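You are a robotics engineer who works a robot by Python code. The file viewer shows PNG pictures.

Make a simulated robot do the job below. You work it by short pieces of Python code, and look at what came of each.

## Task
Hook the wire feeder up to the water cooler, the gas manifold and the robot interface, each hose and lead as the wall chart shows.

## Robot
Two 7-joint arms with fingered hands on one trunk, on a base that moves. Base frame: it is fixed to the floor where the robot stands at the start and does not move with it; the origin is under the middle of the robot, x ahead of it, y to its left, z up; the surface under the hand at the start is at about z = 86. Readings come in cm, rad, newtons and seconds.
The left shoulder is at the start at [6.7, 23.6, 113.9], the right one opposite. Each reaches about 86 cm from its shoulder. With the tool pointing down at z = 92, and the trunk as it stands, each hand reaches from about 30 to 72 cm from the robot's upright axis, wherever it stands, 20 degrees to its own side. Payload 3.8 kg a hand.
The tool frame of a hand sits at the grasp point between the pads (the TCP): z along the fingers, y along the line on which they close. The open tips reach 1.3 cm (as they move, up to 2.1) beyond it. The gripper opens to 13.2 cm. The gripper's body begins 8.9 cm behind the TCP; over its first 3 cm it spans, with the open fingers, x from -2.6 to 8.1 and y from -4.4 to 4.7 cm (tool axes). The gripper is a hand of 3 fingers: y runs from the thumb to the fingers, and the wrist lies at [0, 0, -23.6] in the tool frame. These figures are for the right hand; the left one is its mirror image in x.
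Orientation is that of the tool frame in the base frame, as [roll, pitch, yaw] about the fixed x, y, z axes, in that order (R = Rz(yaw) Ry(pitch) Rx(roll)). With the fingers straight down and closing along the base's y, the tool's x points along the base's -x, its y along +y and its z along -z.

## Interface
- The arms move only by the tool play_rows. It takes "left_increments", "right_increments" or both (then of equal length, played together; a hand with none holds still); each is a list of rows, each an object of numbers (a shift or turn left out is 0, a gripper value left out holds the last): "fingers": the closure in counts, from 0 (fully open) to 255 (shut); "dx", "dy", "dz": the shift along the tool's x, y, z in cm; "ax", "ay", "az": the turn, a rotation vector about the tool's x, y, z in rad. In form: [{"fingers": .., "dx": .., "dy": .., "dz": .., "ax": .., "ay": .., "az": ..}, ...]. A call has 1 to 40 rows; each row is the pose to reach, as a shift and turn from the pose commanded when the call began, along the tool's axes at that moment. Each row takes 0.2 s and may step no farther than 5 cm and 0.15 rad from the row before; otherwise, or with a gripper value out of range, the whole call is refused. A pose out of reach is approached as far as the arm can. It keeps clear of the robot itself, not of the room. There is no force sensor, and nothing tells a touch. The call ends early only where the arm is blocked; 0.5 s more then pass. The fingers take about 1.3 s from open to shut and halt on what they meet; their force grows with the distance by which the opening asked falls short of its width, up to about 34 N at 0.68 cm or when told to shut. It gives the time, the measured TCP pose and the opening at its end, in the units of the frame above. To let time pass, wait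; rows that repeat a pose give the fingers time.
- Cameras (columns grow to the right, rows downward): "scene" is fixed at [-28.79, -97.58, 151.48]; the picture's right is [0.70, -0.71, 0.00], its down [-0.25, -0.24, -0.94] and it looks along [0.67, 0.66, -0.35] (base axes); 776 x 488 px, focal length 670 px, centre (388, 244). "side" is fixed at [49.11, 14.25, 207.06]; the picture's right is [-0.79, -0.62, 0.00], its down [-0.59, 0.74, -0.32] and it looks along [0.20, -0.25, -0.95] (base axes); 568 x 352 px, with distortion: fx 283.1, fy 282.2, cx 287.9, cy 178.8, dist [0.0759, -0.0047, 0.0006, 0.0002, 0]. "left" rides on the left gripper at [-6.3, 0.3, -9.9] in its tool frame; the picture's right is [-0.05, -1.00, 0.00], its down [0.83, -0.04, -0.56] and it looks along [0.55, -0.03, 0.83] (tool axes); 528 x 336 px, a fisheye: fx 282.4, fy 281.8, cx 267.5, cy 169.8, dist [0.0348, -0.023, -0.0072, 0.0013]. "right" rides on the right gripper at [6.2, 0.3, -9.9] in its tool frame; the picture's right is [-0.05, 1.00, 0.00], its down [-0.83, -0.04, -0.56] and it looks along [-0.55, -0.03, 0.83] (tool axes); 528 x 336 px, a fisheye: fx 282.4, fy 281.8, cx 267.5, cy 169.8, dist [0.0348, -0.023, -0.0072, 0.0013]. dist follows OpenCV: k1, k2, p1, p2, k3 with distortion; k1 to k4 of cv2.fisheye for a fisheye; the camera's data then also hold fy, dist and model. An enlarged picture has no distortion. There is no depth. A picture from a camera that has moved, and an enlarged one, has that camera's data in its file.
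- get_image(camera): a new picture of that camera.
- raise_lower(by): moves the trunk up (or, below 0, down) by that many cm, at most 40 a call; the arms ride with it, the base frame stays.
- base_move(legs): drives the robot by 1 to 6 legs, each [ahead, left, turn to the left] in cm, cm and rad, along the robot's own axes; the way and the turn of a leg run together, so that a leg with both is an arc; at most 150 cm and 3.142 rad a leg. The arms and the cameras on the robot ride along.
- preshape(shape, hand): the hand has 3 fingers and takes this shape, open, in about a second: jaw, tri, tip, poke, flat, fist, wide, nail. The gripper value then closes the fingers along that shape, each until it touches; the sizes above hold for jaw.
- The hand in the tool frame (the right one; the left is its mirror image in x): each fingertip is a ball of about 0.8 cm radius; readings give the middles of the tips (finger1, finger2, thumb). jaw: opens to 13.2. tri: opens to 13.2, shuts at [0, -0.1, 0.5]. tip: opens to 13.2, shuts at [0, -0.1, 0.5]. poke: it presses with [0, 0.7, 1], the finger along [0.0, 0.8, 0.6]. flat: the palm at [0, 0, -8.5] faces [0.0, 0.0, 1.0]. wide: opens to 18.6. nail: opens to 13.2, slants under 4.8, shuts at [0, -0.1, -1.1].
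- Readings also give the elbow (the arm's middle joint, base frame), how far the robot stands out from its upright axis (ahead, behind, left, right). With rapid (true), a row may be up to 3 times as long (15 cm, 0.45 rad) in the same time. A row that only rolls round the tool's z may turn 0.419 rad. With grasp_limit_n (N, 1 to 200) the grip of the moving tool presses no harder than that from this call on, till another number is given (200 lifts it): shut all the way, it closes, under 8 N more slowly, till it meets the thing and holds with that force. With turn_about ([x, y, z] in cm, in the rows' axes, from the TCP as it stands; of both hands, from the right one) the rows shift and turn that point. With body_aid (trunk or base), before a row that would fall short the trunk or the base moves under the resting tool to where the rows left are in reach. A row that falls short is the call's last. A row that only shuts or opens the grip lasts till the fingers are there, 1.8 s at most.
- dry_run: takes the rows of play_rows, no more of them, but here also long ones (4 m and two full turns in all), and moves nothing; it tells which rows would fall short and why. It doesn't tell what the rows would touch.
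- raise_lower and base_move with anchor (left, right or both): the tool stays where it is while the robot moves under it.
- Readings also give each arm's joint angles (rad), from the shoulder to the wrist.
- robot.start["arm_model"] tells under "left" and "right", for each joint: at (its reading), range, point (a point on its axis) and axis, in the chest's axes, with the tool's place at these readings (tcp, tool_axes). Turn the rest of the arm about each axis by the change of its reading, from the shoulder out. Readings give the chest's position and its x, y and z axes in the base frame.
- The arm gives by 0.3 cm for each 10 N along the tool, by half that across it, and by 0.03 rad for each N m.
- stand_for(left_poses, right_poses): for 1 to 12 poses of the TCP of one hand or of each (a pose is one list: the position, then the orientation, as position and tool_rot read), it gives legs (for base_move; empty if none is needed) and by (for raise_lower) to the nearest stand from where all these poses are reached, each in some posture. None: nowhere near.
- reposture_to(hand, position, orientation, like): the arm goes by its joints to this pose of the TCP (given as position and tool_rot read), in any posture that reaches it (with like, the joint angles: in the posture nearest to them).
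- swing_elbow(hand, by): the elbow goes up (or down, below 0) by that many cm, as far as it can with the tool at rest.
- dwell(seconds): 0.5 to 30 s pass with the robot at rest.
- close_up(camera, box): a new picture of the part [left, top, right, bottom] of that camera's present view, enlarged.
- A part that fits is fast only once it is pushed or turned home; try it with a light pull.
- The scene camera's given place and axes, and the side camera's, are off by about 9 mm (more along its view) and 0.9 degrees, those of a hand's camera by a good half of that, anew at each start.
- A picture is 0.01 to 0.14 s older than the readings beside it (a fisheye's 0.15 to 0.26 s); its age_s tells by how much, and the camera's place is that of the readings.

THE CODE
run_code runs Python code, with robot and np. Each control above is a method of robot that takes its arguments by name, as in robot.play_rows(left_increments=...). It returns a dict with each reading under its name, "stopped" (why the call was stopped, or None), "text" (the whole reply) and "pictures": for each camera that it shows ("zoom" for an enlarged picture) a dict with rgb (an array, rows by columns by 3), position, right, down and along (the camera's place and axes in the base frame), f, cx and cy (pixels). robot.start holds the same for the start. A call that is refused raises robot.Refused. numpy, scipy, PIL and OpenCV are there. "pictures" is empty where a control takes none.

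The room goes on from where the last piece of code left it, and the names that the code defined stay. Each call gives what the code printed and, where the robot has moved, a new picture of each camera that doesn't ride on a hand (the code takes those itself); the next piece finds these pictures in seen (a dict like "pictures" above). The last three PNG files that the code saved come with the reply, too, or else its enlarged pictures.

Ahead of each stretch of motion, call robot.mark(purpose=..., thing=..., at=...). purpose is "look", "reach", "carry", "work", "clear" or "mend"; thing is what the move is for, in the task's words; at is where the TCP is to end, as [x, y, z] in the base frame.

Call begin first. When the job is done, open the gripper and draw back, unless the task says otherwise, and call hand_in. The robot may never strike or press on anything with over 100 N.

Request:
begin()

```text
The code runs in /workdir/runs/start0.
time: 0.0
left_position: [35.2, 11.85, 98.76]
left_tool_rot: [-3.141, 0.0, -3.142]
left_finger_gap: 13.19
left_shape: jaw
left_fingertips: [[-1.19, 7.29, 0.49], [1.24, 7.42, 0.51], [-0.03, -7.52, 0.46]]
left_joint angles: [1.691, 1.028, -0.909, 2.257, -1.365, 1.787, 0.056]
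left_elbow: [34.01, 40.97, 115.33]
right_position: [39.38, -19.26, 132.32]
right_tool_rot: [3.141, 0.0, -3.141]
right_finger_gap: 13.2
right_shape: jaw
right_fingertips: [[1.19, 7.39, 0.52], [-1.23, 7.36, 0.55], [-0.02, -7.5, 0.34]]
right_joint angles: [2.953, 1.126, -1.873, 1.328, -0.721, 2.011, 2.391]
right_elbow: [20.26, -37.1, 141.44]
trunk travel left (down, up): [-42.8, 5.3]
robot x, y, heading: [0.14, 0.02, -0.003]
stands out: [44.7, 28.0, 47.9, 44.7]
chest position: [2.12, -0.03, 113.24]
chest axes: [[0.9429, 0.0, -0.3331], [0.0, 1.0, 0.0], [0.3331, 0.0, 0.9429]]
at 0 s; pictures: scene, side
```

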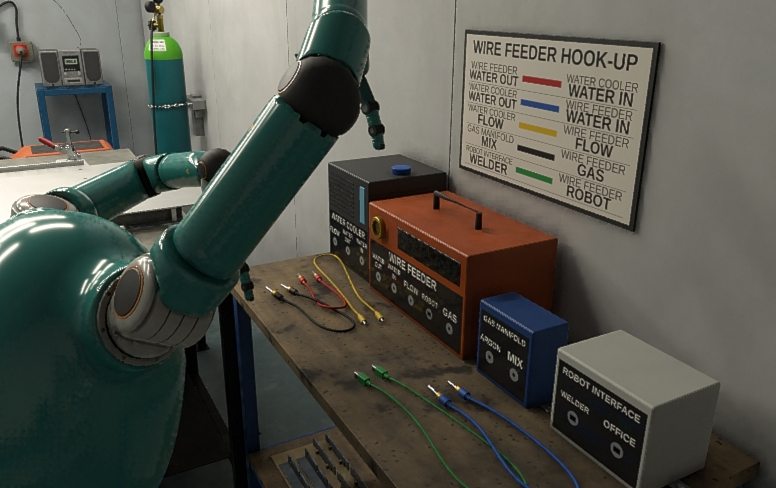

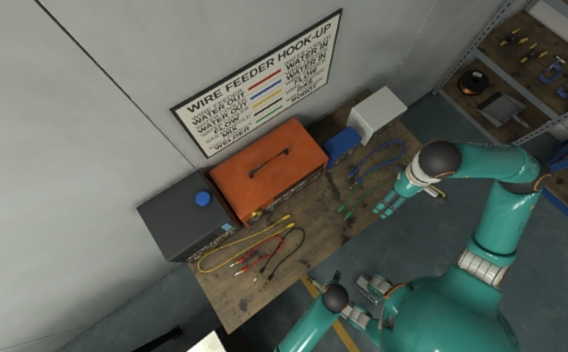

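```python
import numpy as np, cv2, json
from PIL import Image
print(robot.start.keys())
print({k:v for k,v in robot.start.items() if k not in('pictures','text')})
for k,p in robot.start['pictures'].items():
    print(k,{a:b for a,b in p.items() if a!='rgb'})
def save(p,name,scale=1):
    im=Image.fromarray(p['rgb'] if isinstance(p,dict) else p)
    if scale!=1: im=im.resize((int(im.width*scale),int(im.height*scale)),Image.LANCZOS)
    im.save(name)
r=robot.close_up(camera='scene',box=[450,20,680,240]); save(r['pictures']['zoom'],'a.png')
print({a:b for a,b in r['pictures']['zoom'].items() if a!='rgb'}, r['pictures']['zoom']['rgb'].shape)
L0=robot.get_image(camera='left')['pictures']['left']; save(L0,'b.png',2)
R0=robot.get_image(camera='right')['pictures']['right']; save(R0,'c.png',2)
print({a:b for a,b in L0.items() if a!='rgb'})
```

```text
dict_keys(['stopped', 'text', 'time', 'left_position', 'left_tool_rot', 'left_finger_gap', 'left_shape', 'left_fingertips', 'left_joint angles', 'left_elbow', 'right_position', 'right_tool_rot', 'right_finger_gap', 'right_shape', 'right_fingertips', 'right_joint angles', 'right_elbow', 'trunk travel left (down, up)', 'robot x, y, heading', 'stands out', 'chest position', 'chest axes', 'pictures', 'arm_model'])
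{'stopped': None, 'time': 0.0, 'left_position': [35.2, 11.85, 98.76], 'left_tool_rot': [-3.141, 0.0, -3.142], 'left_finger_gap': 13.19, 'left_shape': 'jaw', 'left_fingertips': [[-1.19, 7.29, 0.49], [1.24, 7.42, 0.51], [-0.03, -7.52, 0.46]], 'left_joint angles': [1.691, 1.028, -0.909, 2.257, -1.365, 1.787, 0.056], 'left_elbow': [34.01, 40.97, 115.33], 'right_position': [39.38, -19.26, 132.32], 'right_tool_rot': [3.141, 0.0, -3.141], 'right_finger_gap': 13.2, 'right_shape': 'jaw', 'right_fingertips': [[1.19, 7.39, 0.52], [-1.23, 7.36, 0.55], [-0.02, -7.5, 0.34]], 'right_joint angles': [2.953, 1.126, -1.873, 1.328, -0.721, 2.011, 2.391], 'right_elbow': [20.26, -37.1, 141.44], 'trunk travel left (down, up)': [-42.8, 5.3], 'robot x, y, heading': [0.14, 0.02, -0.003], 'stands out': [44.7, 28.0, 47.9, 44.7], 'chest position': [2.12, -0.03, 113.24], 'chest axes': [[0.9429, 0.0, -0.3331], [0.0, 1.0, 0.0], [0.3331, 0.0, 0.9429]], 'arm_model': {'left': {'at': [1.6914, 1.0273, -0.90932, 2.25619, -1.36397, 1.78704, 0.05637], 'range': [[-1.15192, 2.96706], [-0.40143, 2.56563], [-2.56563, 2.56563], [0.03491, 2.51327], [-2.86234, 2.86234], [-2.00713, 2.00713], [-3.00197, 3.00197]], 'point': [[2.0, 17.39, 0.0], [4.03, 23.62, 2.18], [11.2, 29.5, 4.91], [29.25, 40.98, 12.67], [30.61, 31.67, 15.95], [28.12, 11.93, 19.68], [29.95, 11.93, 14.49]], 'axis': [[0.0, -0.9553, -0.2955], [-0.1202, -0.2934, 0.9484], [-0.7415, -0.6087, -0.2823], [0.5004, -0.2214, -0.837], [0.1233, 0.9751, -0.1842], [0.9415, -0.0563, 0.3324], [-0.3329, 0.0002, 0.943]], 'slides': [False, False, False, False, False, False, False], 'tcp': [35.99, 11.93, -2.61], 'tool_axes': [[-0.943, 0.0, -0.3329], [0.0, 1.0, -0.0002], [0.3329, -0.0002, -0.943]]}, 'right': {'at': [2.95292, 1.12521, -1.87187, 1.32837, -0.71995, 2.00992, 2.39023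], 'range': [[-1.15192, 2.96706], [-0.40143, 2.56563], [-2.56563, 2.56563], [0.03491, 2.51327], [-2.86234, 2.86234], [-2.00713, 2.00713], [-3.00197, 3.00197]], 'point': [[2.0, -17.39, 0.0], [2.38, -23.1, 3.86], [3.61, -27.98, 12.12], [7.73, -36.99, 32.61], [12.0, -32.72, 40.54], [20.92, -19.34, 52.82], [22.76, -19.34, 47.64]], 'axis': [[0.0, -0.9553, 0.2955], [0.9823, -0.0554, -0.1791], [0.1272, -0.505, 0.8537], [-0.8972, 0.3084, 0.3161], [0.441, 0.6614, 0.6067], [-0.689, 0.6827, -0.2433], [0.333, 0.0001, -0.9429]], 'slides': [False, False, False, False, False, False, False], 'tcp': [28.79, -19.33, 30.54], 'tool_axes': [[-0.9429, 0.0001, -0.333], [0.0001, 1.0, 0.0001], [0.333, 0.0001, -0.9429]]}}}
scene {'position': array([-28.79, -97.58, 151.48]), 'right': array([ 0.7036, -0.7106,  0.    ]), 'down': array([-0.246 , -0.2436, -0.9382]), 'along': array([ 0.6666,  0.6601, -0.3462]), 'f': 670.0, 'cx': 388.0, 'cy': 244.0, 'age_s': 0.115}
right {'position': array([ 33.18, -18.92, 142.26]), 'right': array([0.0526, 0.9986, 0.0014]), 'down': array([ 0.8307, -0.0446,  0.555 ]), 'along': array([ 0.5542, -0.0281, -0.8319]), 'f': 282.4, 'cx': 267.5, 'cy': 169.8, 'fy': 281.8, 'dist': array([ 0.0348, -0.023 , -0.0072,  0.0013]), 'model': 'fisheye', 'age_s': 0.165}
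left {'position': array([ 41.41,  12.3 , 108.68]), 'right': array([ 5.150e-02, -9.986e-01,  4.000e-04]), 'down': array([-0.831 , -0.0426,  0.5545]), 'along': array([-0.5538, -0.0289, -0.8321]), 'f': 282.4, 'cx': 267.5, 'cy': 169.8, 'fy': 281.8, 'dist': array([ 0.0348, -0.023 , -0.0072,  0.0013]), 'model': 'fisheye', 'age_s': 0.199}
side {'position': array([ 49.11,  14.25, 207.06]), 'right': array([-0.7851, -0.6193,  0.    ]), 'down': array([-0.5874,  0.7447, -0.3168]), 'along': array([ 0.1962, -0.2487, -0.9485]), 'f': 283.1, 'cx': 287.9, 'cy': 178.8, 'fy': 282.2, 'dist': array([ 0.0759, -0.0047,  0.0006,  0.0002,  0.    ]), 'model': 'radial', 'age_s': 0.106}
{'position': array([-28.79, -97.58, 151.48]), 'right': array([ 0.7036, -0.7106,  0.    ]), 'down': array([-0.246 , -0.2436, -0.9382]), 'along': array([ 0.6666,  0.6601, -0.3462]), 'f': 1486.3, 'cx': -4.6, 'cy': 496.9, 'age_s': 0.115} (488, 776, 3)
{'position': array([ 41.41,  12.3 , 108.68]), 'right': array([ 5.150e-02, -9.986e-01,  4.000e-04]), 'down': array([-0.831 , -0.0426,  0.5545]), 'along': array([-0.5538, -0.0289, -0.8321]), 'f': 282.4, 'cx': 267.5, 'cy': 169.8, 'fy': 281.8, 'dist': array([ 0.0348, -0.023 , -0.0072,  0.0013]), 'model': 'fisheye', 'age_s': 0.199}
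at 0 s; pictures: a.png, b.png, c.png
```

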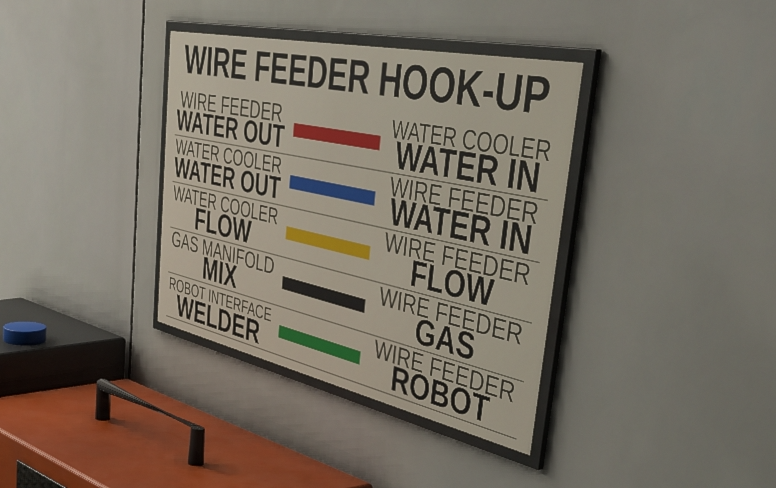

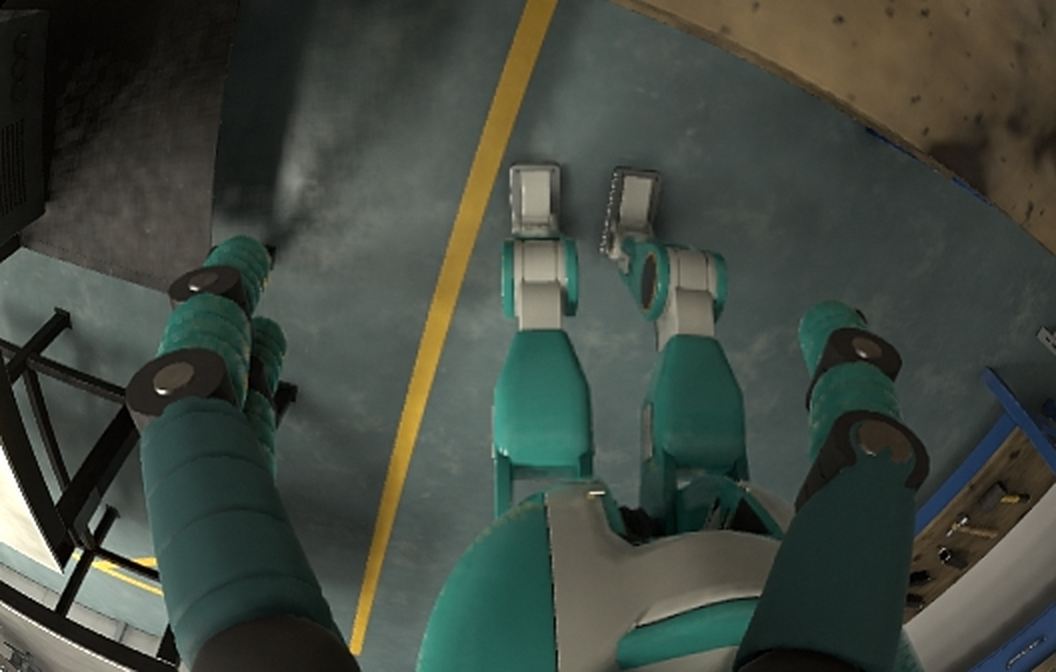

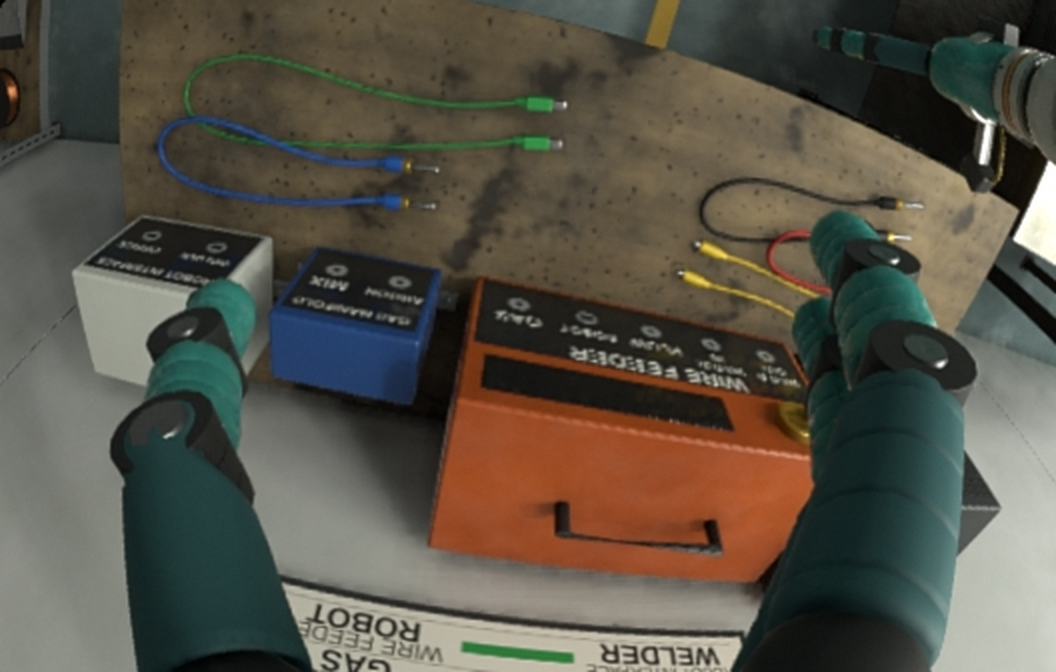

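```python
Z={}
def zoom(cam,box,name=None,key=None):
    r=robot.close_up(camera=cam,box=box); p=r['pictures']['zoom']
    if name: save(p,name)
    if key: Z[key]=p
    return p
zoom('scene',[315,190,475,290],'a.png','s_cool')
zoom('scene',[355,240,495,345],'b.png','s_feed')
zoom('scene',[470,300,670,480],'c.png','s_gas')
```

```text
at 0 s; pictures: a.png, b.png, c.png
```

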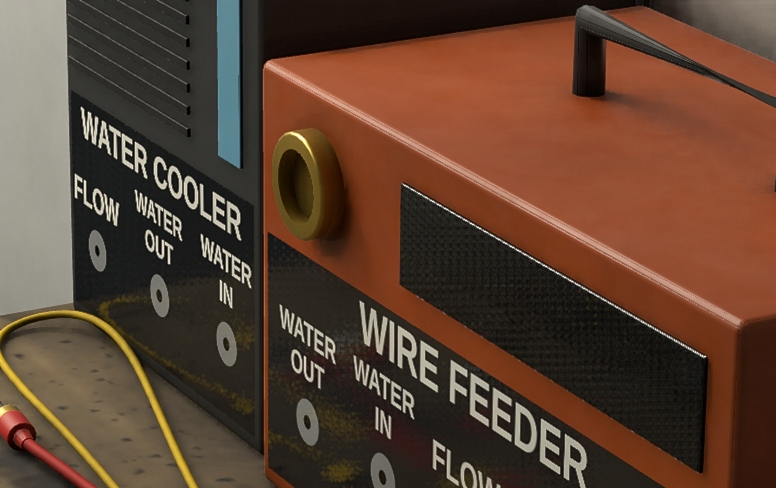

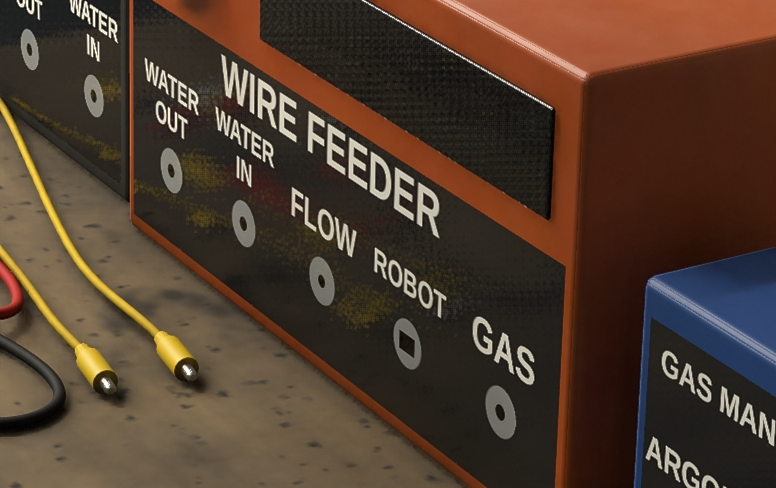

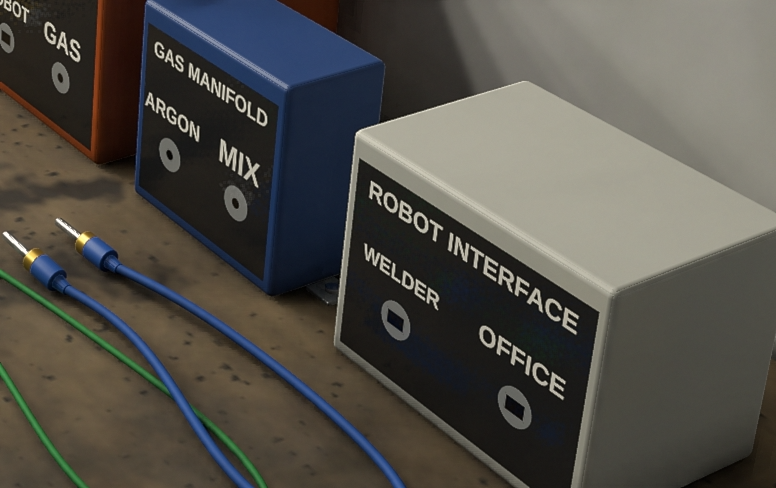

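```python
zoom('scene',[255,245,395,340],'a.png','s_pl1')
zoom('scene',[345,350,485,430],'b.png','s_pl2')
zoom('side',[180,120,420,300],'c.png','d_all')
```

```text
at 0 s; pictures: a.png, b.png, c.png
```

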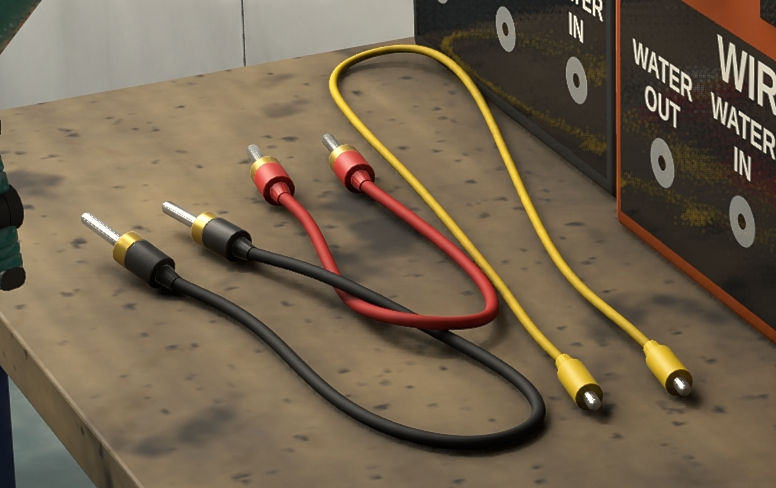

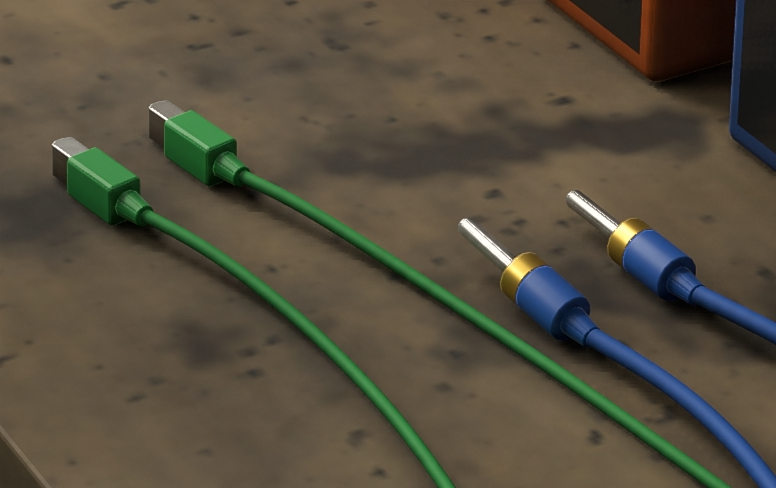

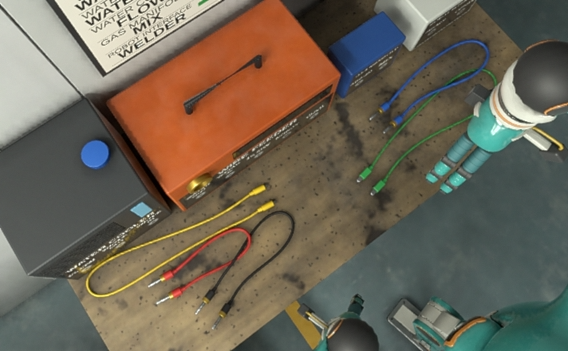

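```python
from scipy.spatial.transform import Rotation as Rot
from scipy.optimize import least_squares
def ray(p,u,v):
    f=p['f']; fy=p.get('fy',f)
    x=(u-p['cx'])/f; y=(v-p['cy'])/fy
    m=p.get('model')
    if m=='fisheye':
        K=np.eye(3); o=cv2.fisheye.undistortPoints(np.array([[[x,y]]],float),K,np.array(p['dist'],float))[0,0]; x,y=o
    elif m=='radial':
        o=cv2.undistortPoints(np.array([[[x,y]]],float),np.eye(3),np.array(p['dist'],float))[0,0]; x,y=o
    d=x*np.array(p['right'])+y*np.array(p['down'])+np.array(p['along'])
    return np.array(p['position'],float), d/np.linalg.norm(d)
def proj(p,P):
    P=np.asarray(P,float); d=P-np.array(p['position'])
    c=np.array([d@p['right'],d@p['down'],d@p['along']])
    f=p['f']; fy=p.get('fy',f); m=p.get('model')
    x,y=c[0]/c[2],c[1]/c[2]
    if m=='fisheye':
        r=np.hypot(c[0],c[1]); th=np.arctan2(r,c[2]); k=p['dist']
        td=th*(1+k[0]*th**2+k[1]*th**4+k[2]*th**6+k[3]*th**8); x,y=c[0]/max(r,1e-9)*td,c[1]/max(r,1e-9)*td
    elif m=='radial':
        k1,k2,p1,p2,k3=p['dist']; r2=x*x+y*y; g=1+k1*r2+k2*r2**2+k3*r2**3
        x,y=x*g+2*p1*x*y+p2*(r2+2*x*x), y*g+p1*(r2+2*y*y)+2*p2*x*y
    return np.array([p['cx']+f*x,p['cy']+fy*y])
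def tri(obs):
    A=np.zeros((3,3)); b=np.zeros(3); rs=[]
    for p,u,v in obs:
        o,d=ray(p,u,v); M=np.eye(3)-np.outer(d,d); A+=M; b+=M@o; rs.append((o,d))
    X=np.linalg.solve(A,b)
    return X,[round(float(np.linalg.norm(np.cross(X-o,d))),2) for o,d in rs]
def onz(p,u,v,z):
    o,d=ray(p,u,v); return o+d*(z-o[2])/d[2]
zoom('right',[60,10,300,160],'a.png','r_1')
zoom('right',[225,120,405,215],'b.png','r_2')
zoom('right',[320,75,480,175],'c.png','r_3')
for k in Z: print(k,{a:np.round(b,3) for a,b in Z[k].items() if a!='rgb'},Z[k]['rgb'].shape)
```

```text
s_cool {'position': array([-28.79, -97.58, 151.48]), 'right': array([ 0.704, -0.711,  0.   ]), 'down': array([-0.246, -0.244, -0.938]), 'along': array([ 0.667,  0.66 , -0.346]), 'f': np.float64(3249.7), 'cx': np.float64(354.1), 'cy': np.float64(263.4), 'age_s': np.float64(0.115)} (488, 776, 3)
s_feed {'position': array([-28.79, -97.58, 151.48]), 'right': array([ 0.704, -0.711,  0.   ]), 'down': array([-0.246, -0.244, -0.938]), 'along': array([ 0.667,  0.66 , -0.346]), 'f': np.float64(3114.1), 'cx': np.float64(216.0), 'cy': np.float64(18.6), 'age_s': np.float64(0.115)} (488, 776, 3)
s_gas {'position': array([-28.79, -97.58, 151.48]), 'right': array([ 0.704, -0.711,  0.   ]), 'down': array([-0.246, -0.244, -0.938]), 'along': array([ 0.667,  0.66 , -0.346]), 'f': np.float64(1816.5), 'cx': np.float64(-105.4), 'cy': np.float64(-151.8), 'age_s': np.float64(0.115)} (488, 776, 3)
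s_pl1 {'position': array([-28.79, -97.58, 151.48]), 'right': array([ 0.704, -0.711,  0.   ]), 'down': array([-0.246, -0.244, -0.938]), 'along': array([ 0.667,  0.66 , -0.346]), 'f': np.float64(3441.8), 'cx': np.float64(711.6), 'cy': np.float64(-5.1), 'age_s': np.float64(0.115)} (488, 776, 3)
s_pl2 {'position': array([-28.79, -97.58, 151.48]), 'right': array([ 0.704, -0.711,  0.   ]), 'down': array([-0.246, -0.244, -0.938]), 'along': array([ 0.667,  0.66 , -0.346]), 'f': np.float64(3713.9), 'cx': np.float64(238.3), 'cy': np.float64(-565.3), 'age_s': np.float64(0.115)} (488, 776, 3)
d_all {'position': array([ 49.11,  14.25, 207.06]), 'right': array([-0.785, -0.619,  0.   ]), 'down': array([-0.587,  0.745, -0.317]), 'along': array([ 0.196, -0.249, -0.948]), 'f': np.float64(556.1), 'cx': np.float64(261.1), 'cy': np.float64(115.4), 'age_s': np.float64(0.106)} (351, 568, 3)
r_1 {'position': array([ 33.18, -18.92, 142.26]), 'right': array([0.053, 0.999, 0.001]), 'down': array([ 0.831, -0.045,  0.555]), 'along': array([ 0.554, -0.028, -0.832]), 'f': np.float64(452.4), 'cx': np.float64(469.6), 'cy': np.float64(453.1), 'age_s': np.float64(0.165)} (528, 528, 3)
r_2 {'position': array([ 33.18, -18.92, 142.26]), 'right': array([0.053, 0.999, 0.001]), 'down': array([ 0.831, -0.045,  0.555]), 'along': array([ 0.554, -0.028, -0.832]), 'f': np.float64(771.6), 'cx': np.float64(117.9), 'cy': np.float64(270.8), 'age_s': np.float64(0.165)} (528, 528, 3)
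r_3 {'position': array([ 33.18, -18.92, 142.26]), 'right': array([0.053, 0.999, 0.001]), 'down': array([ 0.831, -0.045,  0.555]), 'along': array([ 0.554, -0.028, -0.832]), 'f': np.float64(676.1), 'cx': np.float64(-127.4), 'cy': np.float64(402.6), 'age_s': np.float64(0.165)} (528, 528, 3)
at 0 s; pictures: a.png, b.png, c.png
```

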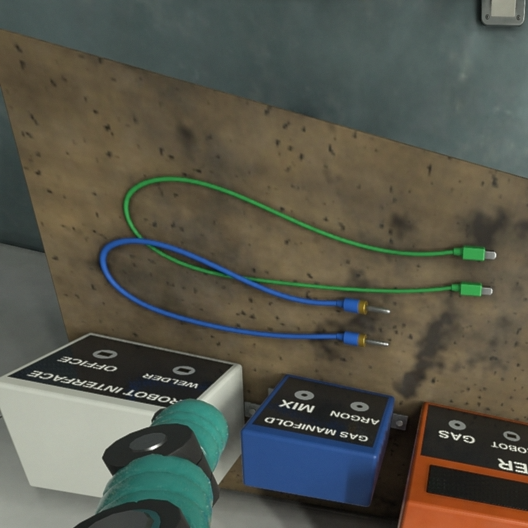

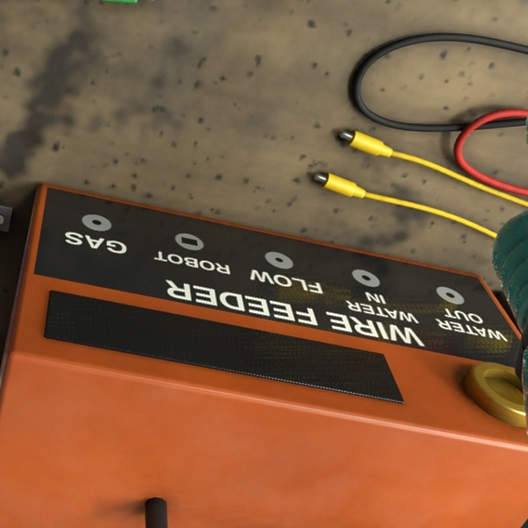

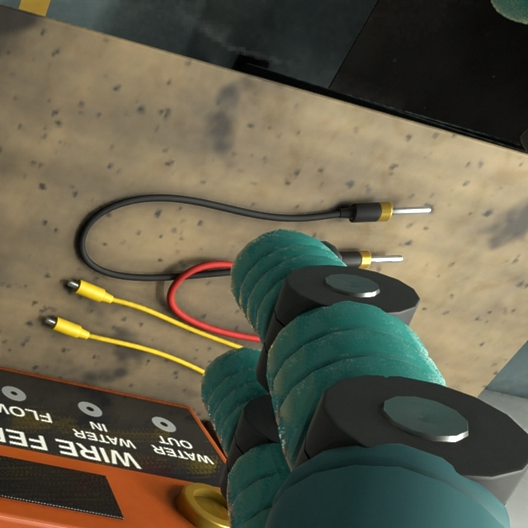

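```python
O={
'F_WO':[('s_feed',171,171),('r_2',450.5,295.5)],
'F_WI':[('s_feed',243.5,223.5),('r_2',366,278)],
'F_FL':[('s_feed',322,281.5),('r_2',278.5,260)],
'F_RB':[('s_feed',407,344),('r_2',189,241.5)],
'F_GS':[('s_feed',500.5,412.5),('r_2',96,222)],
'G_AR':[('s_gas',169.5,155),('r_1',359,406)],
'G_MX':[('s_gas',235.5,203),('r_1',304,395.5)],
'R_WE':[('s_gas',395.5,320),('r_1',184.5,370.5)],
'R_OF':[('s_gas',514.5,407.5),('r_1',104.5,354)],
'b1tip':[('s_pl2',463,223),('r_1',389,311),('d_all',384,132)],
'b2tip':[('s_pl2',571,196),('r_1',388.5,344),('d_all',370,119.5)],
'k1tip':[('s_pl1',84,216),('r_3',431,210),('d_all',212,329)],
'k2tip':[('s_pl1',166,206),('r_3',403,259),('d_all',195.5,313.5)],
'y1tip':[('s_pl1',592,402),('r_2',339,135)],
'y2tip':[('s_pl1',684,387),('r_2',315,178)],
}
for k,o in O.items():
    X,e=tri([(Z[a],u,v) for a,u,v in o]); print(k,X.round(2),e)
zoom('side',[320,125,420,235],'a.png','d_1')
zoom('side',[190,205,310,290],'b.png','d_2')
zoom('scene',[200,230,776,488],'c.png','s_all')
```

```text
F_WO [72.97  7.02 89.22] [0.46, 0.46]
F_WI [70.7  -0.37 89.32] [0.44, 0.44]
F_FL [68.45 -7.75 89.38] [0.4, 0.4]
F_RB [ 66.22 -15.05  89.45] [0.38, 0.38]
F_GS [ 63.95 -22.38  89.53] [0.36, 0.36]
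G_AR [ 60.36 -34.94  89.66] [0.32, 0.32]
G_MX [ 58.4  -41.68  89.71] [0.26, 0.26]
R_WE [ 54.17 -55.63  89.78] [0.26, 0.26]
R_OF [ 51.46 -64.34  89.91] [0.22, 0.22]
b1tip [ 49.31 -30.41  86.74] [0.07, 0.97, 1.01]
b2tip [ 53.63 -31.21  86.14] [0.05, 0.93, 0.89]
k1tip [53.37 24.8  87.73] [0.53, 0.83, 0.35]
k2tip [57.92 24.75 86.85] [0.54, 0.9, 0.41]
y1tip [59.28 -2.87 85.55] [0.33, 0.33]
y2tip [63.14 -4.4  85.38] [0.37, 0.37]
at 0 s; pictures: a.png, b.png, c.png
```

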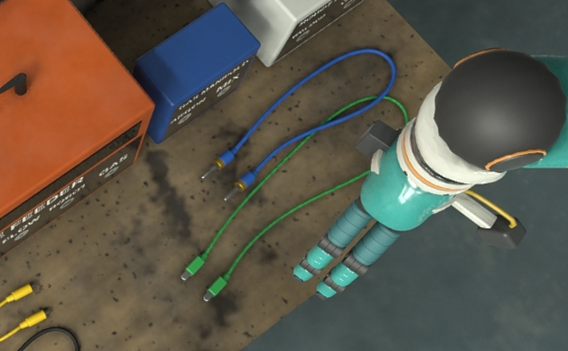

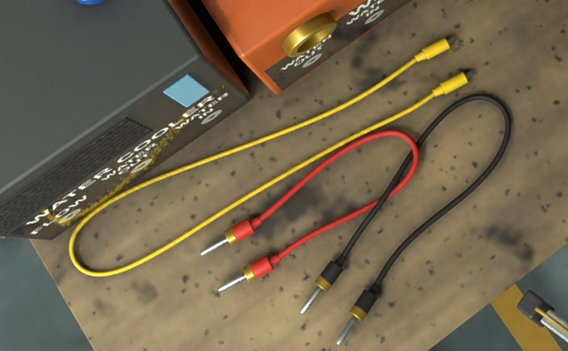

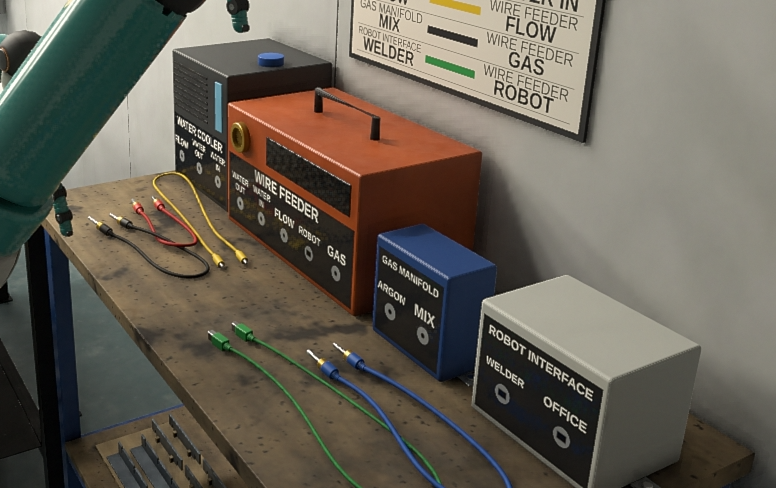

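```python
zoom('right',[395,0,528,110],'a.png','r_lh')
zoom('side',[360,130,470,230],'b.png','d_rh')
zoom('scene',[300,0,420,160],'c.png','s_rh')
print(proj(Z['d_rh'],R0['position']), proj(Z['s_rh'],R0['position']), proj(Z['r_lh'],L0['position']))
```

```text
[341.23789088 248.93872014] [212.85025277 198.33382287] [229.19079242 371.97588345]
at 0 s; pictures: a.png, b.png, c.png
```

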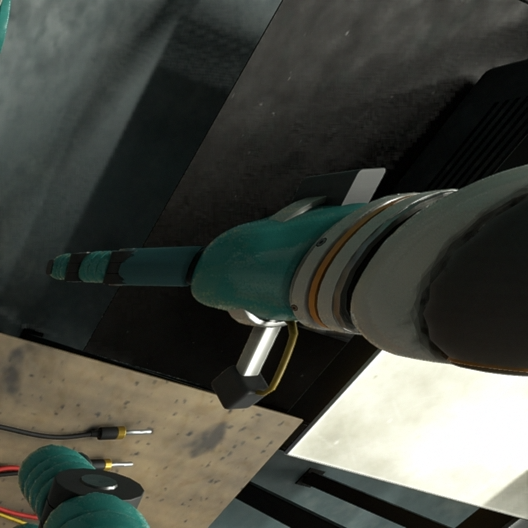

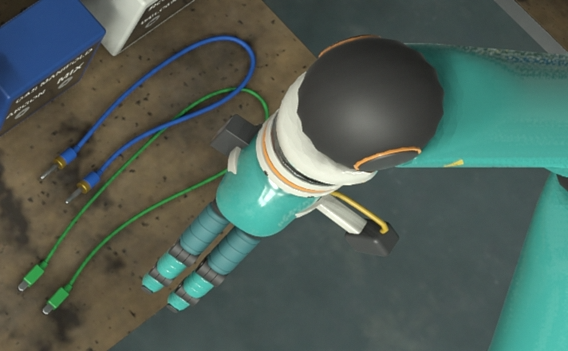

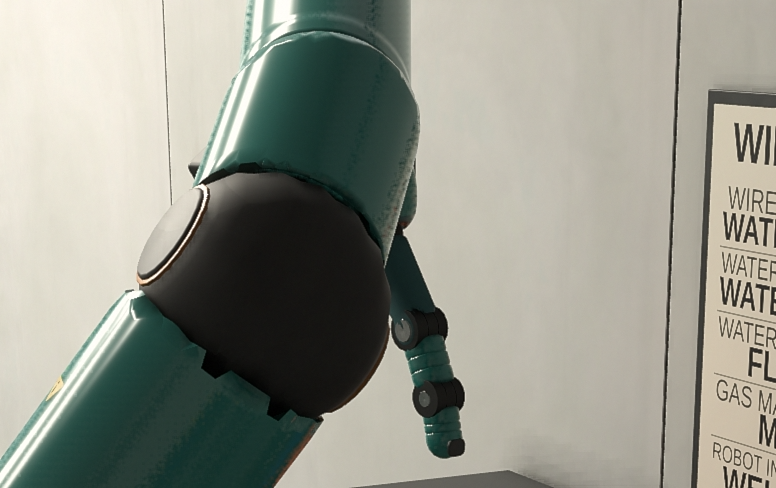

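```python
zoom('right',[180,60,230,120],'a.png','r_blue')
zoom('right',[245,35,295,85],'b.png','r_green')
zoom('right',[325,105,385,155],'c.png','r_yel')
```

```text
at 0 s; pictures: a.png, b.png, c.png
```

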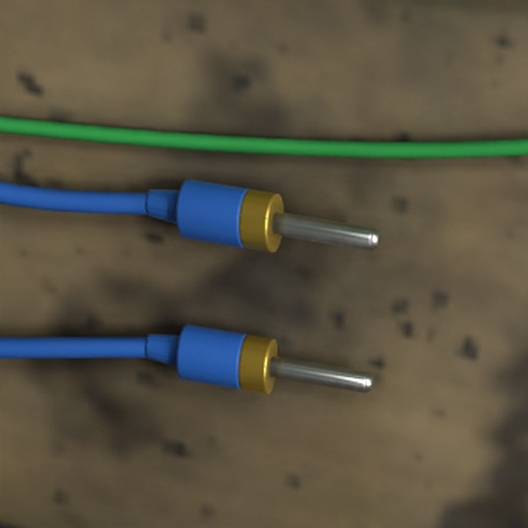

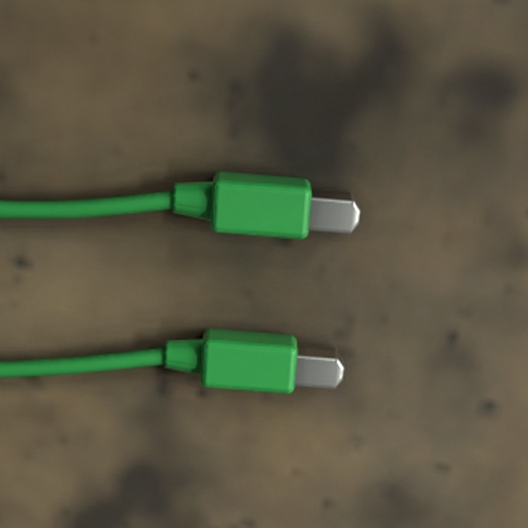

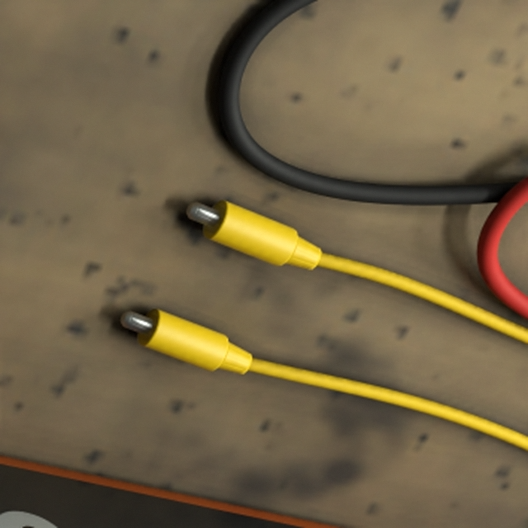

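```python
def projN(p,P):
    P=np.asarray(P,float); d=P-np.array(p['position'])
    a=d@np.array(p['right']); b=d@np.array(p['down']); c=d@np.array(p['along'])
    f=p['f']; fy=p.get('fy',f); m=p.get('model')
    if m=='fisheye':
        r=np.hypot(a,b); th=np.arctan2(r,c); k=p['dist']
        td=th*(1+k[0]*th**2+k[1]*th**4+k[2]*th**6+k[3]*th**8); x=a/np.maximum(r,1e-9)*td; y=b/np.maximum(r,1e-9)*td
    else:
        cc=np.where(c>1e-3,c,1e-3); x=a/cc; y=b/cc
        if m=='radial':
            k1,k2,p1,p2,k3=p['dist']; r2=x*x+y*y; g=1+k1*r2+k2*r2**2+k3*r2**3
            x,y=x*g+2*p1*x*y+p2*(r2+2*x*x), y*g+p1*(r2+2*y*y)+2*p2*x*y
    return np.stack([p['cx']+f*x,p['cy']+fy*y],-1)
YAW=-0.293
def setyaw(y):
    global YAW,nv,tv
    YAW=y; nv=np.array([np.cos(y),np.sin(y),0]); tv=np.array([-np.sin(y),np.cos(y),0])
setyaw(-0.293)
ez=np.array([0,0,1.])
def B(d,s,z): return d*nv+s*tv+z*ez
def DS(P): P=np.asarray(P); return np.array([P@nv,P@tv,P[2]])
def ortho(pics,z,s0=65,s1=-60,d0=75,d1=35,res=10):
    ss=np.arange(s0,s1,-1/res); dd=np.arange(d0,d1,-1/res)
    S,D=np.meshgrid(ss,dd); P=D[...,None]*nv+S[...,None]*tv+z*ez
    out=np.zeros(S.shape+(3,),np.uint8); best=np.zeros(S.shape)
    for p in pics:
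        uv=projN(p,P).astype(np.float32); h,w=p['rgb'].shape[:2]
        ok=(uv[...,0]>=0)&(uv[...,0]<=w-1)&(uv[...,1]>=0)&(uv[...,1]<=h-1)&(p['f']>best)
        im=cv2.remap(p['rgb'],uv[...,0],uv[...,1],cv2.INTER_CUBIC)
        out[ok]=im[ok]; best[ok]=p['f']
    return out
def tiles(cam,box,w,h):
    res=[]
    xs=np.linspace(box[0],box[2]-w,int(np.ceil((box[2]-box[0])/(w*0.92)))); ys=np.linspace(box[1],box[3]-h,int(np.ceil((box[3]-box[1])/(h*0.92))))
    for y in ys:
        for x in xs: res.append(zoom(cam,[int(x),int(y),int(x+w),int(y+h)]))
    return res
T_scene=tiles('scene',[230,140,776,488],160,100)
T_side=tiles('side',[170,80,440,340],100,62)
T_right=tiles('right',[30,0,528,300],90,90)
print(len(T_scene),len(T_side),len(T_right))
ims=[ortho(T,85.0) for T in (T_scene,T_side,T_right)]
save(np.vstack(ims),'a.png')
```

```text
16 15 28
at 0 s; pictures: a.png
```

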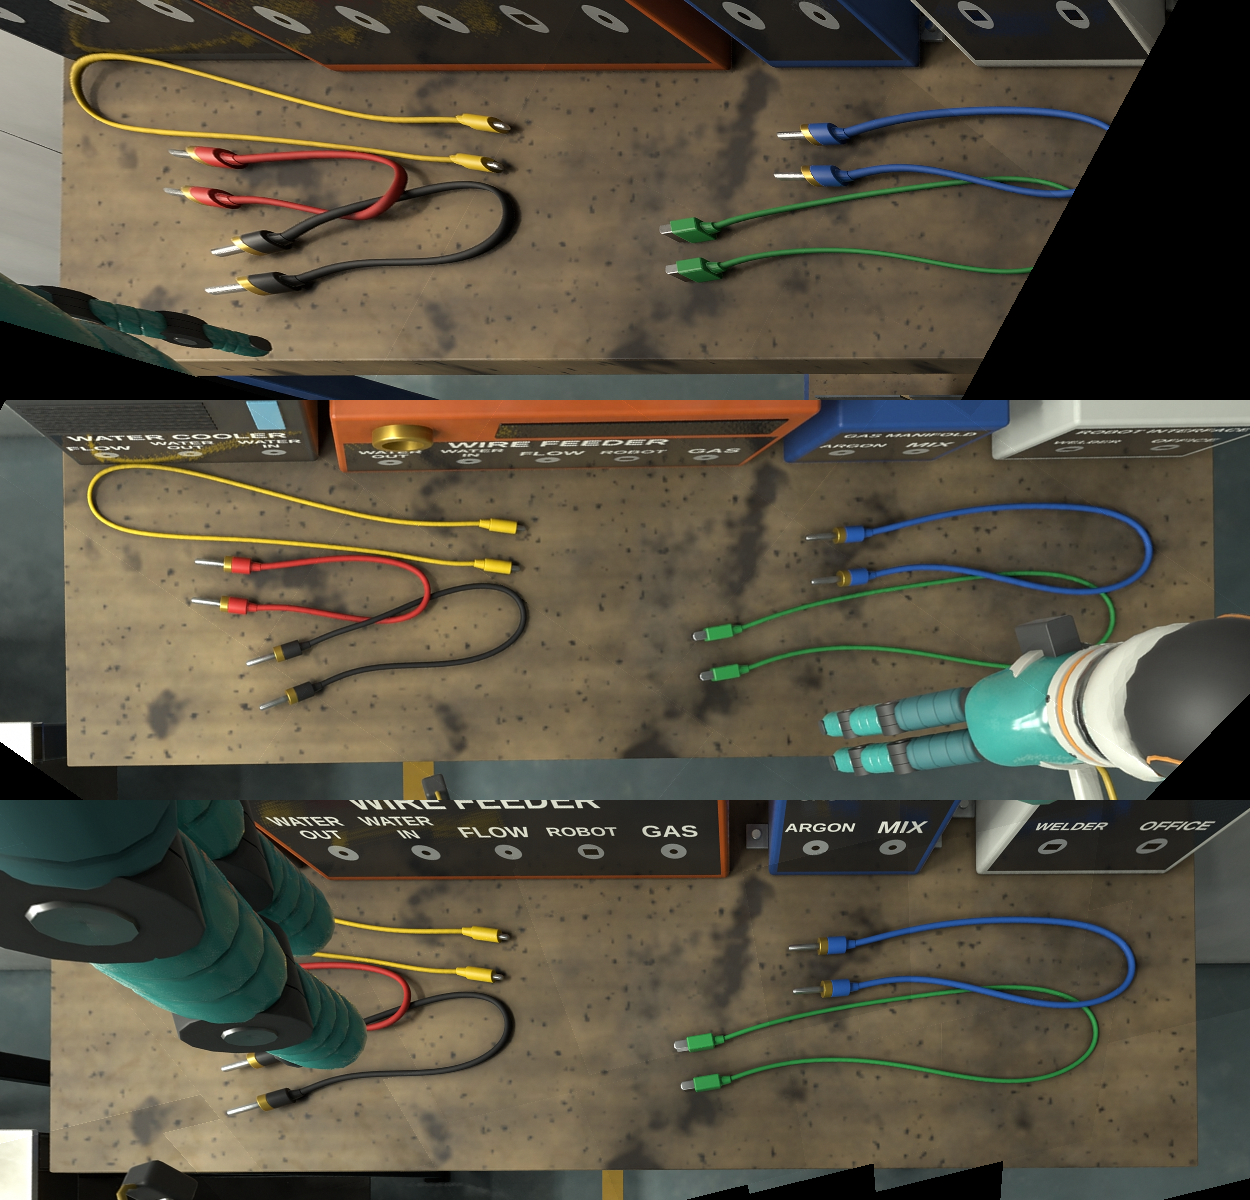

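```python
def Rcam(p):
    M=np.stack([p['right'],p['down'],p['along']],1).astype(float); U,_,Vt=np.linalg.svd(M); return U@Vt
CAL={k:np.zeros(6) for k in('scene','side','right','left')}
def camname(p):
    if 'cam' in p: return p['cam']
    if np.allclose(p['position'],[-28.79,-97.58,151.48],atol=.05): return 'scene'
    if np.allclose(p['position'],[49.11,14.25,207.06],atol=.05): return 'side'
    return 'right'
def fix(p,cal=None):
    c=(cal or CAL)[camname(p)]; R=Rcam(p); R2=R@Rot.from_rotvec(c[3:]).as_matrix()
    q=dict(p); q['cam']='fixed'; q['position']=np.array(p['position'])+R@c[:3]; q['right'],q['down'],q['along']=R2.T
    return q
def prep(im):
    g=cv2.cvtColor(im,cv2.COLOR_RGB2GRAY).astype(np.float32)+5
    g=np.log(g); return cv2.GaussianBlur(g,(0,0),1.3)-cv2.GaussianBlur(g,(0,0),6)
def tablemask(im):
    h=cv2.cvtColor(cv2.GaussianBlur(im,(0,0),1.5),cv2.COLOR_RGB2HSV)
    return (h[...,0]>=8)&(h[...,0]<=24)&(h[...,1]>35)&(h[...,1]<140)&(h[...,2]>50)
def match(A,Bm,x,y,hw=18,sr=32):
    if y-hw-sr<0 or x-hw-sr<0 or y+hw+sr>=A.shape[0] or x+hw+sr>=A.shape[1]: return None
    t=A[y-hw:y+hw+1,x-hw:x+hw+1]; s=Bm[y-hw-sr:y+hw+sr+1,x-hw-sr:x+hw+sr+1]
    c=cv2.matchTemplate(s,t,cv2.TM_CCOEFF_NORMED); _,mx,_,(i,j)=cv2.minMaxLoc(c)
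    if i in(0,2*sr) or j in(0,2*sr): return None
    di=0.5*(c[j,i-1]-c[j,i+1])/(c[j,i-1]-2*c[j,i]+c[j,i+1]); dj=0.5*(c[j-1,i]-c[j+1,i])/(c[j-1,i]-2*c[j,i]+c[j+1,i])
    return x+i+di-sr,y+j+dj-sr,mx
ims=[ortho(T,85.0,d0=78,d1=32,s0=68,s1=-63) for T in (T_scene,T_side,T_right)]
G=[prep(i) for i in ims]; M=[tablemask(i) for i in ims]
def opt(x,y): return B(78-y/10,68-x/10,85.0)
tabobs=[]
for y in range(110,400,22):
    for x in range(90,1230,25):
        if M[1][y-18:y+19,x-18:x+19].mean()<0.97: continue
        o=[('side',opt(x,y))]
        for k,nm in((0,'scene'),(2,'right')):
            m=match(G[1],G[k],x,y)
            if m and m[2]>0.7: o.append((nm,opt(m[0],m[1])))
        if len(o)>1: tabobs.append(o)
print(len(tabobs),sum(len(o)==3 for o in tabobs))
for o in tabobs[::8]: print([(n,DS(P)[:2].round(2).tolist()) for n,P in o])
```

```text
228 158
[('side', [67.0, 34.0]), ('scene', [67.03, 34.25])]
[('side', [67.0, -1.0]), ('scene', [66.4, -0.3]), ('right', [65.89, 0.34])]
[('side', [67.0, -28.5]), ('right', [65.59, -26.93])]
[('side', [67.0, -48.5]), ('right', [65.33, -46.75])]
[('side', [64.8, 19.0]), ('right', [64.1, 20.27])]
[('side', [64.8, -6.0]), ('scene', [64.28, -5.14]), ('right', [63.58, -4.63])]
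[('side', [64.8, -53.5]), ('scene', [65.21, -53.8]), ('right', [63.09, -51.7])]
[('side', [62.6, -6.0]), ('scene', [62.12, -5.11]), ('right', [61.4, -4.61])]
[('side', [60.4, 4.0]), ('scene', [60.05, 4.81]), ('right', [59.3, 5.38])]
[('side', [60.4, -31.0]), ('right', [59.04, -29.44])]
[('side', [58.2, 54.0]), ('scene', [58.51, 54.36])]
[('side', [58.2, -1.0]), ('scene', [57.85, -0.1]), ('right', [57.07, 0.41])]
[('side', [56.0, 54.0]), ('scene', [56.35, 54.51]), ('right', [55.41, 55.46])]
[('side', [56.0, 1.5]), ('scene', [55.69, 2.47]), ('right', [54.91, 2.94])]
[('side', [53.8, 56.5]), ('right', [53.22, 57.95])]
[('side', [53.8, 4.0]), ('scene', [53.58, 4.93]), ('right', [52.74, 5.42])]
[('side', [51.6, 56.5]), ('right', [51.08, 57.97])]
[('side', [51.6, 6.5]), ('scene', [51.46, 7.48]), ('right', [50.57, 7.94])]
[('side', [49.4, 49.0]), ('scene', [49.73, 49.68]), ('right', [48.75, 50.5])]
[('side', [47.2, 54.0]), ('right', [46.59, 55.58])]
[('side', [47.2, 9.0]), ('scene', [47.11, 10.08]), ('right', [46.17, 10.47])]
[('side', [47.2, -21.0]), ('scene', [46.76, -19.59]), ('right', [45.93, -19.44])]
[('side', [45.0, 29.0]), ('scene', [45.16, 29.95]), ('right', [44.17, 30.53])]
[('side', [45.0, 9.0]), ('scene', [44.92, 10.12]), ('right', [43.97, 10.51])]
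[('side', [42.8, 54.0]), ('right', [42.2, 55.69])]
[('side', [42.8, 29.0]), ('scene', [42.99, 29.96]), ('right', [41.98, 30.54])]
[('side', [42.8, 9.0]), ('scene', [42.78, 10.16]), ('right', [41.8, 10.53])]
[('side', [40.6, 56.5]), ('right', [40.08, 58.17])]
[('side', [40.6, 34.0]), ('scene', [40.83, 35.01]), ('right', [39.8, 35.61])]
at 0 s; pictures: none, as the robot has not moved
```

```python
S0=robot.start['pictures']
NOM={'scene':S0['scene'],'side':S0['side'],'right':S0['right']}
# observation: (cam, nominal pos, nominal R, unit ray in cam frame, point id, sigma rad)
def mkobs(p,P,pid,sig,cal=None):
    "P: a world point on the ray, as seen by corrected (cal) or nominal picture p"
    q=fix(p,cal) if cal is not None else p
    d=Rcam(q).T@(np.asarray(P)-q['position']); d/=np.linalg.norm(d)
    return (camname(p),np.array(p['position'],float),Rcam(p),d,pid,sig)
def pixobs(p,u,v,pid,sig):
    o,d=ray(p,u,v); return mkobs(p,o+d*50,pid,sig)
OBS=[]; PT={}
for i,o in enumerate(tabobs):
    PT['t%d'%i]=o[0][1].copy()
    for nm,P in o: OBS.append(mkobs(NOM[nm],P,'t%d'%i,{'scene':3e-4,'side':3e-4,'right':5e-4}[nm]))
def panel(p,C,half=2.0,res=60):
    a=np.arange(-half,half,1/res); Sg,Zg=np.meshgrid(-a,-a)
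    P=C+Sg[...,None]*tv+Zg[...,None]*ez
    uv=projN(p,P).astype(np.float32)
    return cv2.remap(p['rgb'],uv[...,0],uv[...,1],cv2.INTER_CUBIC),P
def ringc(p,C,half=1.9,res=60):
    im,P=panel(p,C,half,res); g=cv2.GaussianBlur(cv2.cvtColor(im,cv2.COLOR_RGB2GRAY),(0,0),1.5).astype(float)
    n=g.shape[0]; yy,xx=np.mgrid[:n,:n]; rr=np.hypot(xx-n/2,yy-n/2)/res
    hi=np.percentile(g[rr<1.1],75); lo=np.percentile(g[rr>1.4],40)
    m=(g>(hi+lo)/2).astype(np.uint8)
    cs,_=cv2.findContours(m,cv2.RETR_EXTERNAL,cv2.CHAIN_APPROX_NONE)
    c=max(cs,key=cv2.contourArea); (x,y),(a,b),_=cv2.fitEllipse(c)
    return C+(half-x/res)*tv+(half-y/res)*ez,(a/res,b/res),im
def bestpic(T,P):
    def sc(p):
        u,v=projN(p,P); h,w=p['rgb'].shape[:2]; return min(u,v,w-u,h-v)/p['f']
    return max(T,key=sc)
rough={k:[(Z[a],u,v) for a,u,v in o] for k,o in O.items() if k[0] in 'FGR'}
rough.update({'C_FL':[(Z['s_cool'],97.5,251)],'C_WO':[(Z['s_cool'],159.5,296)],'C_WI':[(Z['s_cool'],226.5,344)]})
def ond(p,u,v,dd):
    o,d=ray(p,u,v); return o+d*(dd-o@nv)/(d@nv)
th=[]
for k,o in rough.items():
    for p,u,v in o:
        C=ond(p,u,v,67.8); pp=bestpic(T_scene if camname(p)=='scene' else T_right,C)
        if camname(p)=='scene': pp=p
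        C2,ax,im=ringc(pp,C); th.append(im); print(k,camname(p),DS(C2).round(2),np.round(ax,2))
        OBS.append(mkobs(p,C2,k,2e-4)); PT[k]=C2
while len(th)%7: th.append(th[0]*0)
save(np.vstack([np.hstack(th[i:i+7]) for i in range(0,len(th),7)]),'a.png')
```

```text
F_WO scene [67.8  26.79 89.81] [2.3  2.37]
F_WO right [67.8  28.37 88.4 ] [2.39 2.47]
F_WI scene [67.8  19.26 89.83] [2.31 2.36]
F_WI right [67.8  20.56 88.47] [2.39 2.44]
F_FL scene [67.8  11.72 89.86] [2.3  2.35]
F_FL right [67.8  12.78 88.54] [2.38 2.44]
F_RB scene [67.8   4.2  89.88] [2.31 2.35]
F_RB right [67.8   5.03 88.63] [2.39 2.43]
F_GS scene [67.8  -3.33 89.9 ] [2.31 2.35]
F_GS right [67.8  -2.73 88.7 ] [2.38 2.43]
G_AR scene [ 67.8  -16.51  90.16] [2.31 2.36]
G_AR right [ 67.8  -15.9   89.28] [2.35 2.4 ]
G_MX scene [ 67.8  -23.49  90.19] [2.3  2.35]
G_MX right [ 67.8  -23.04  89.3 ] [2.35 2.4 ]
R_WE scene [ 67.8  -37.97  90.23] [2.3  2.35]
R_WE right [ 67.8  -37.74  89.44] [2.34 2.39]
R_OF scene [ 67.8  -46.93  90.26] [2.31 2.35]
R_OF right [ 67.8  -46.82  89.53] [2.34 2.39]
C_FL scene [67.8  51.42 90.74] [2.28 2.36]
C_WO scene [67.8  43.49 90.76] [2.27 2.34]
C_WI scene [67.8  35.58 90.8 ] [2.27 2.34]
at 0 s; pictures: a.png
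```

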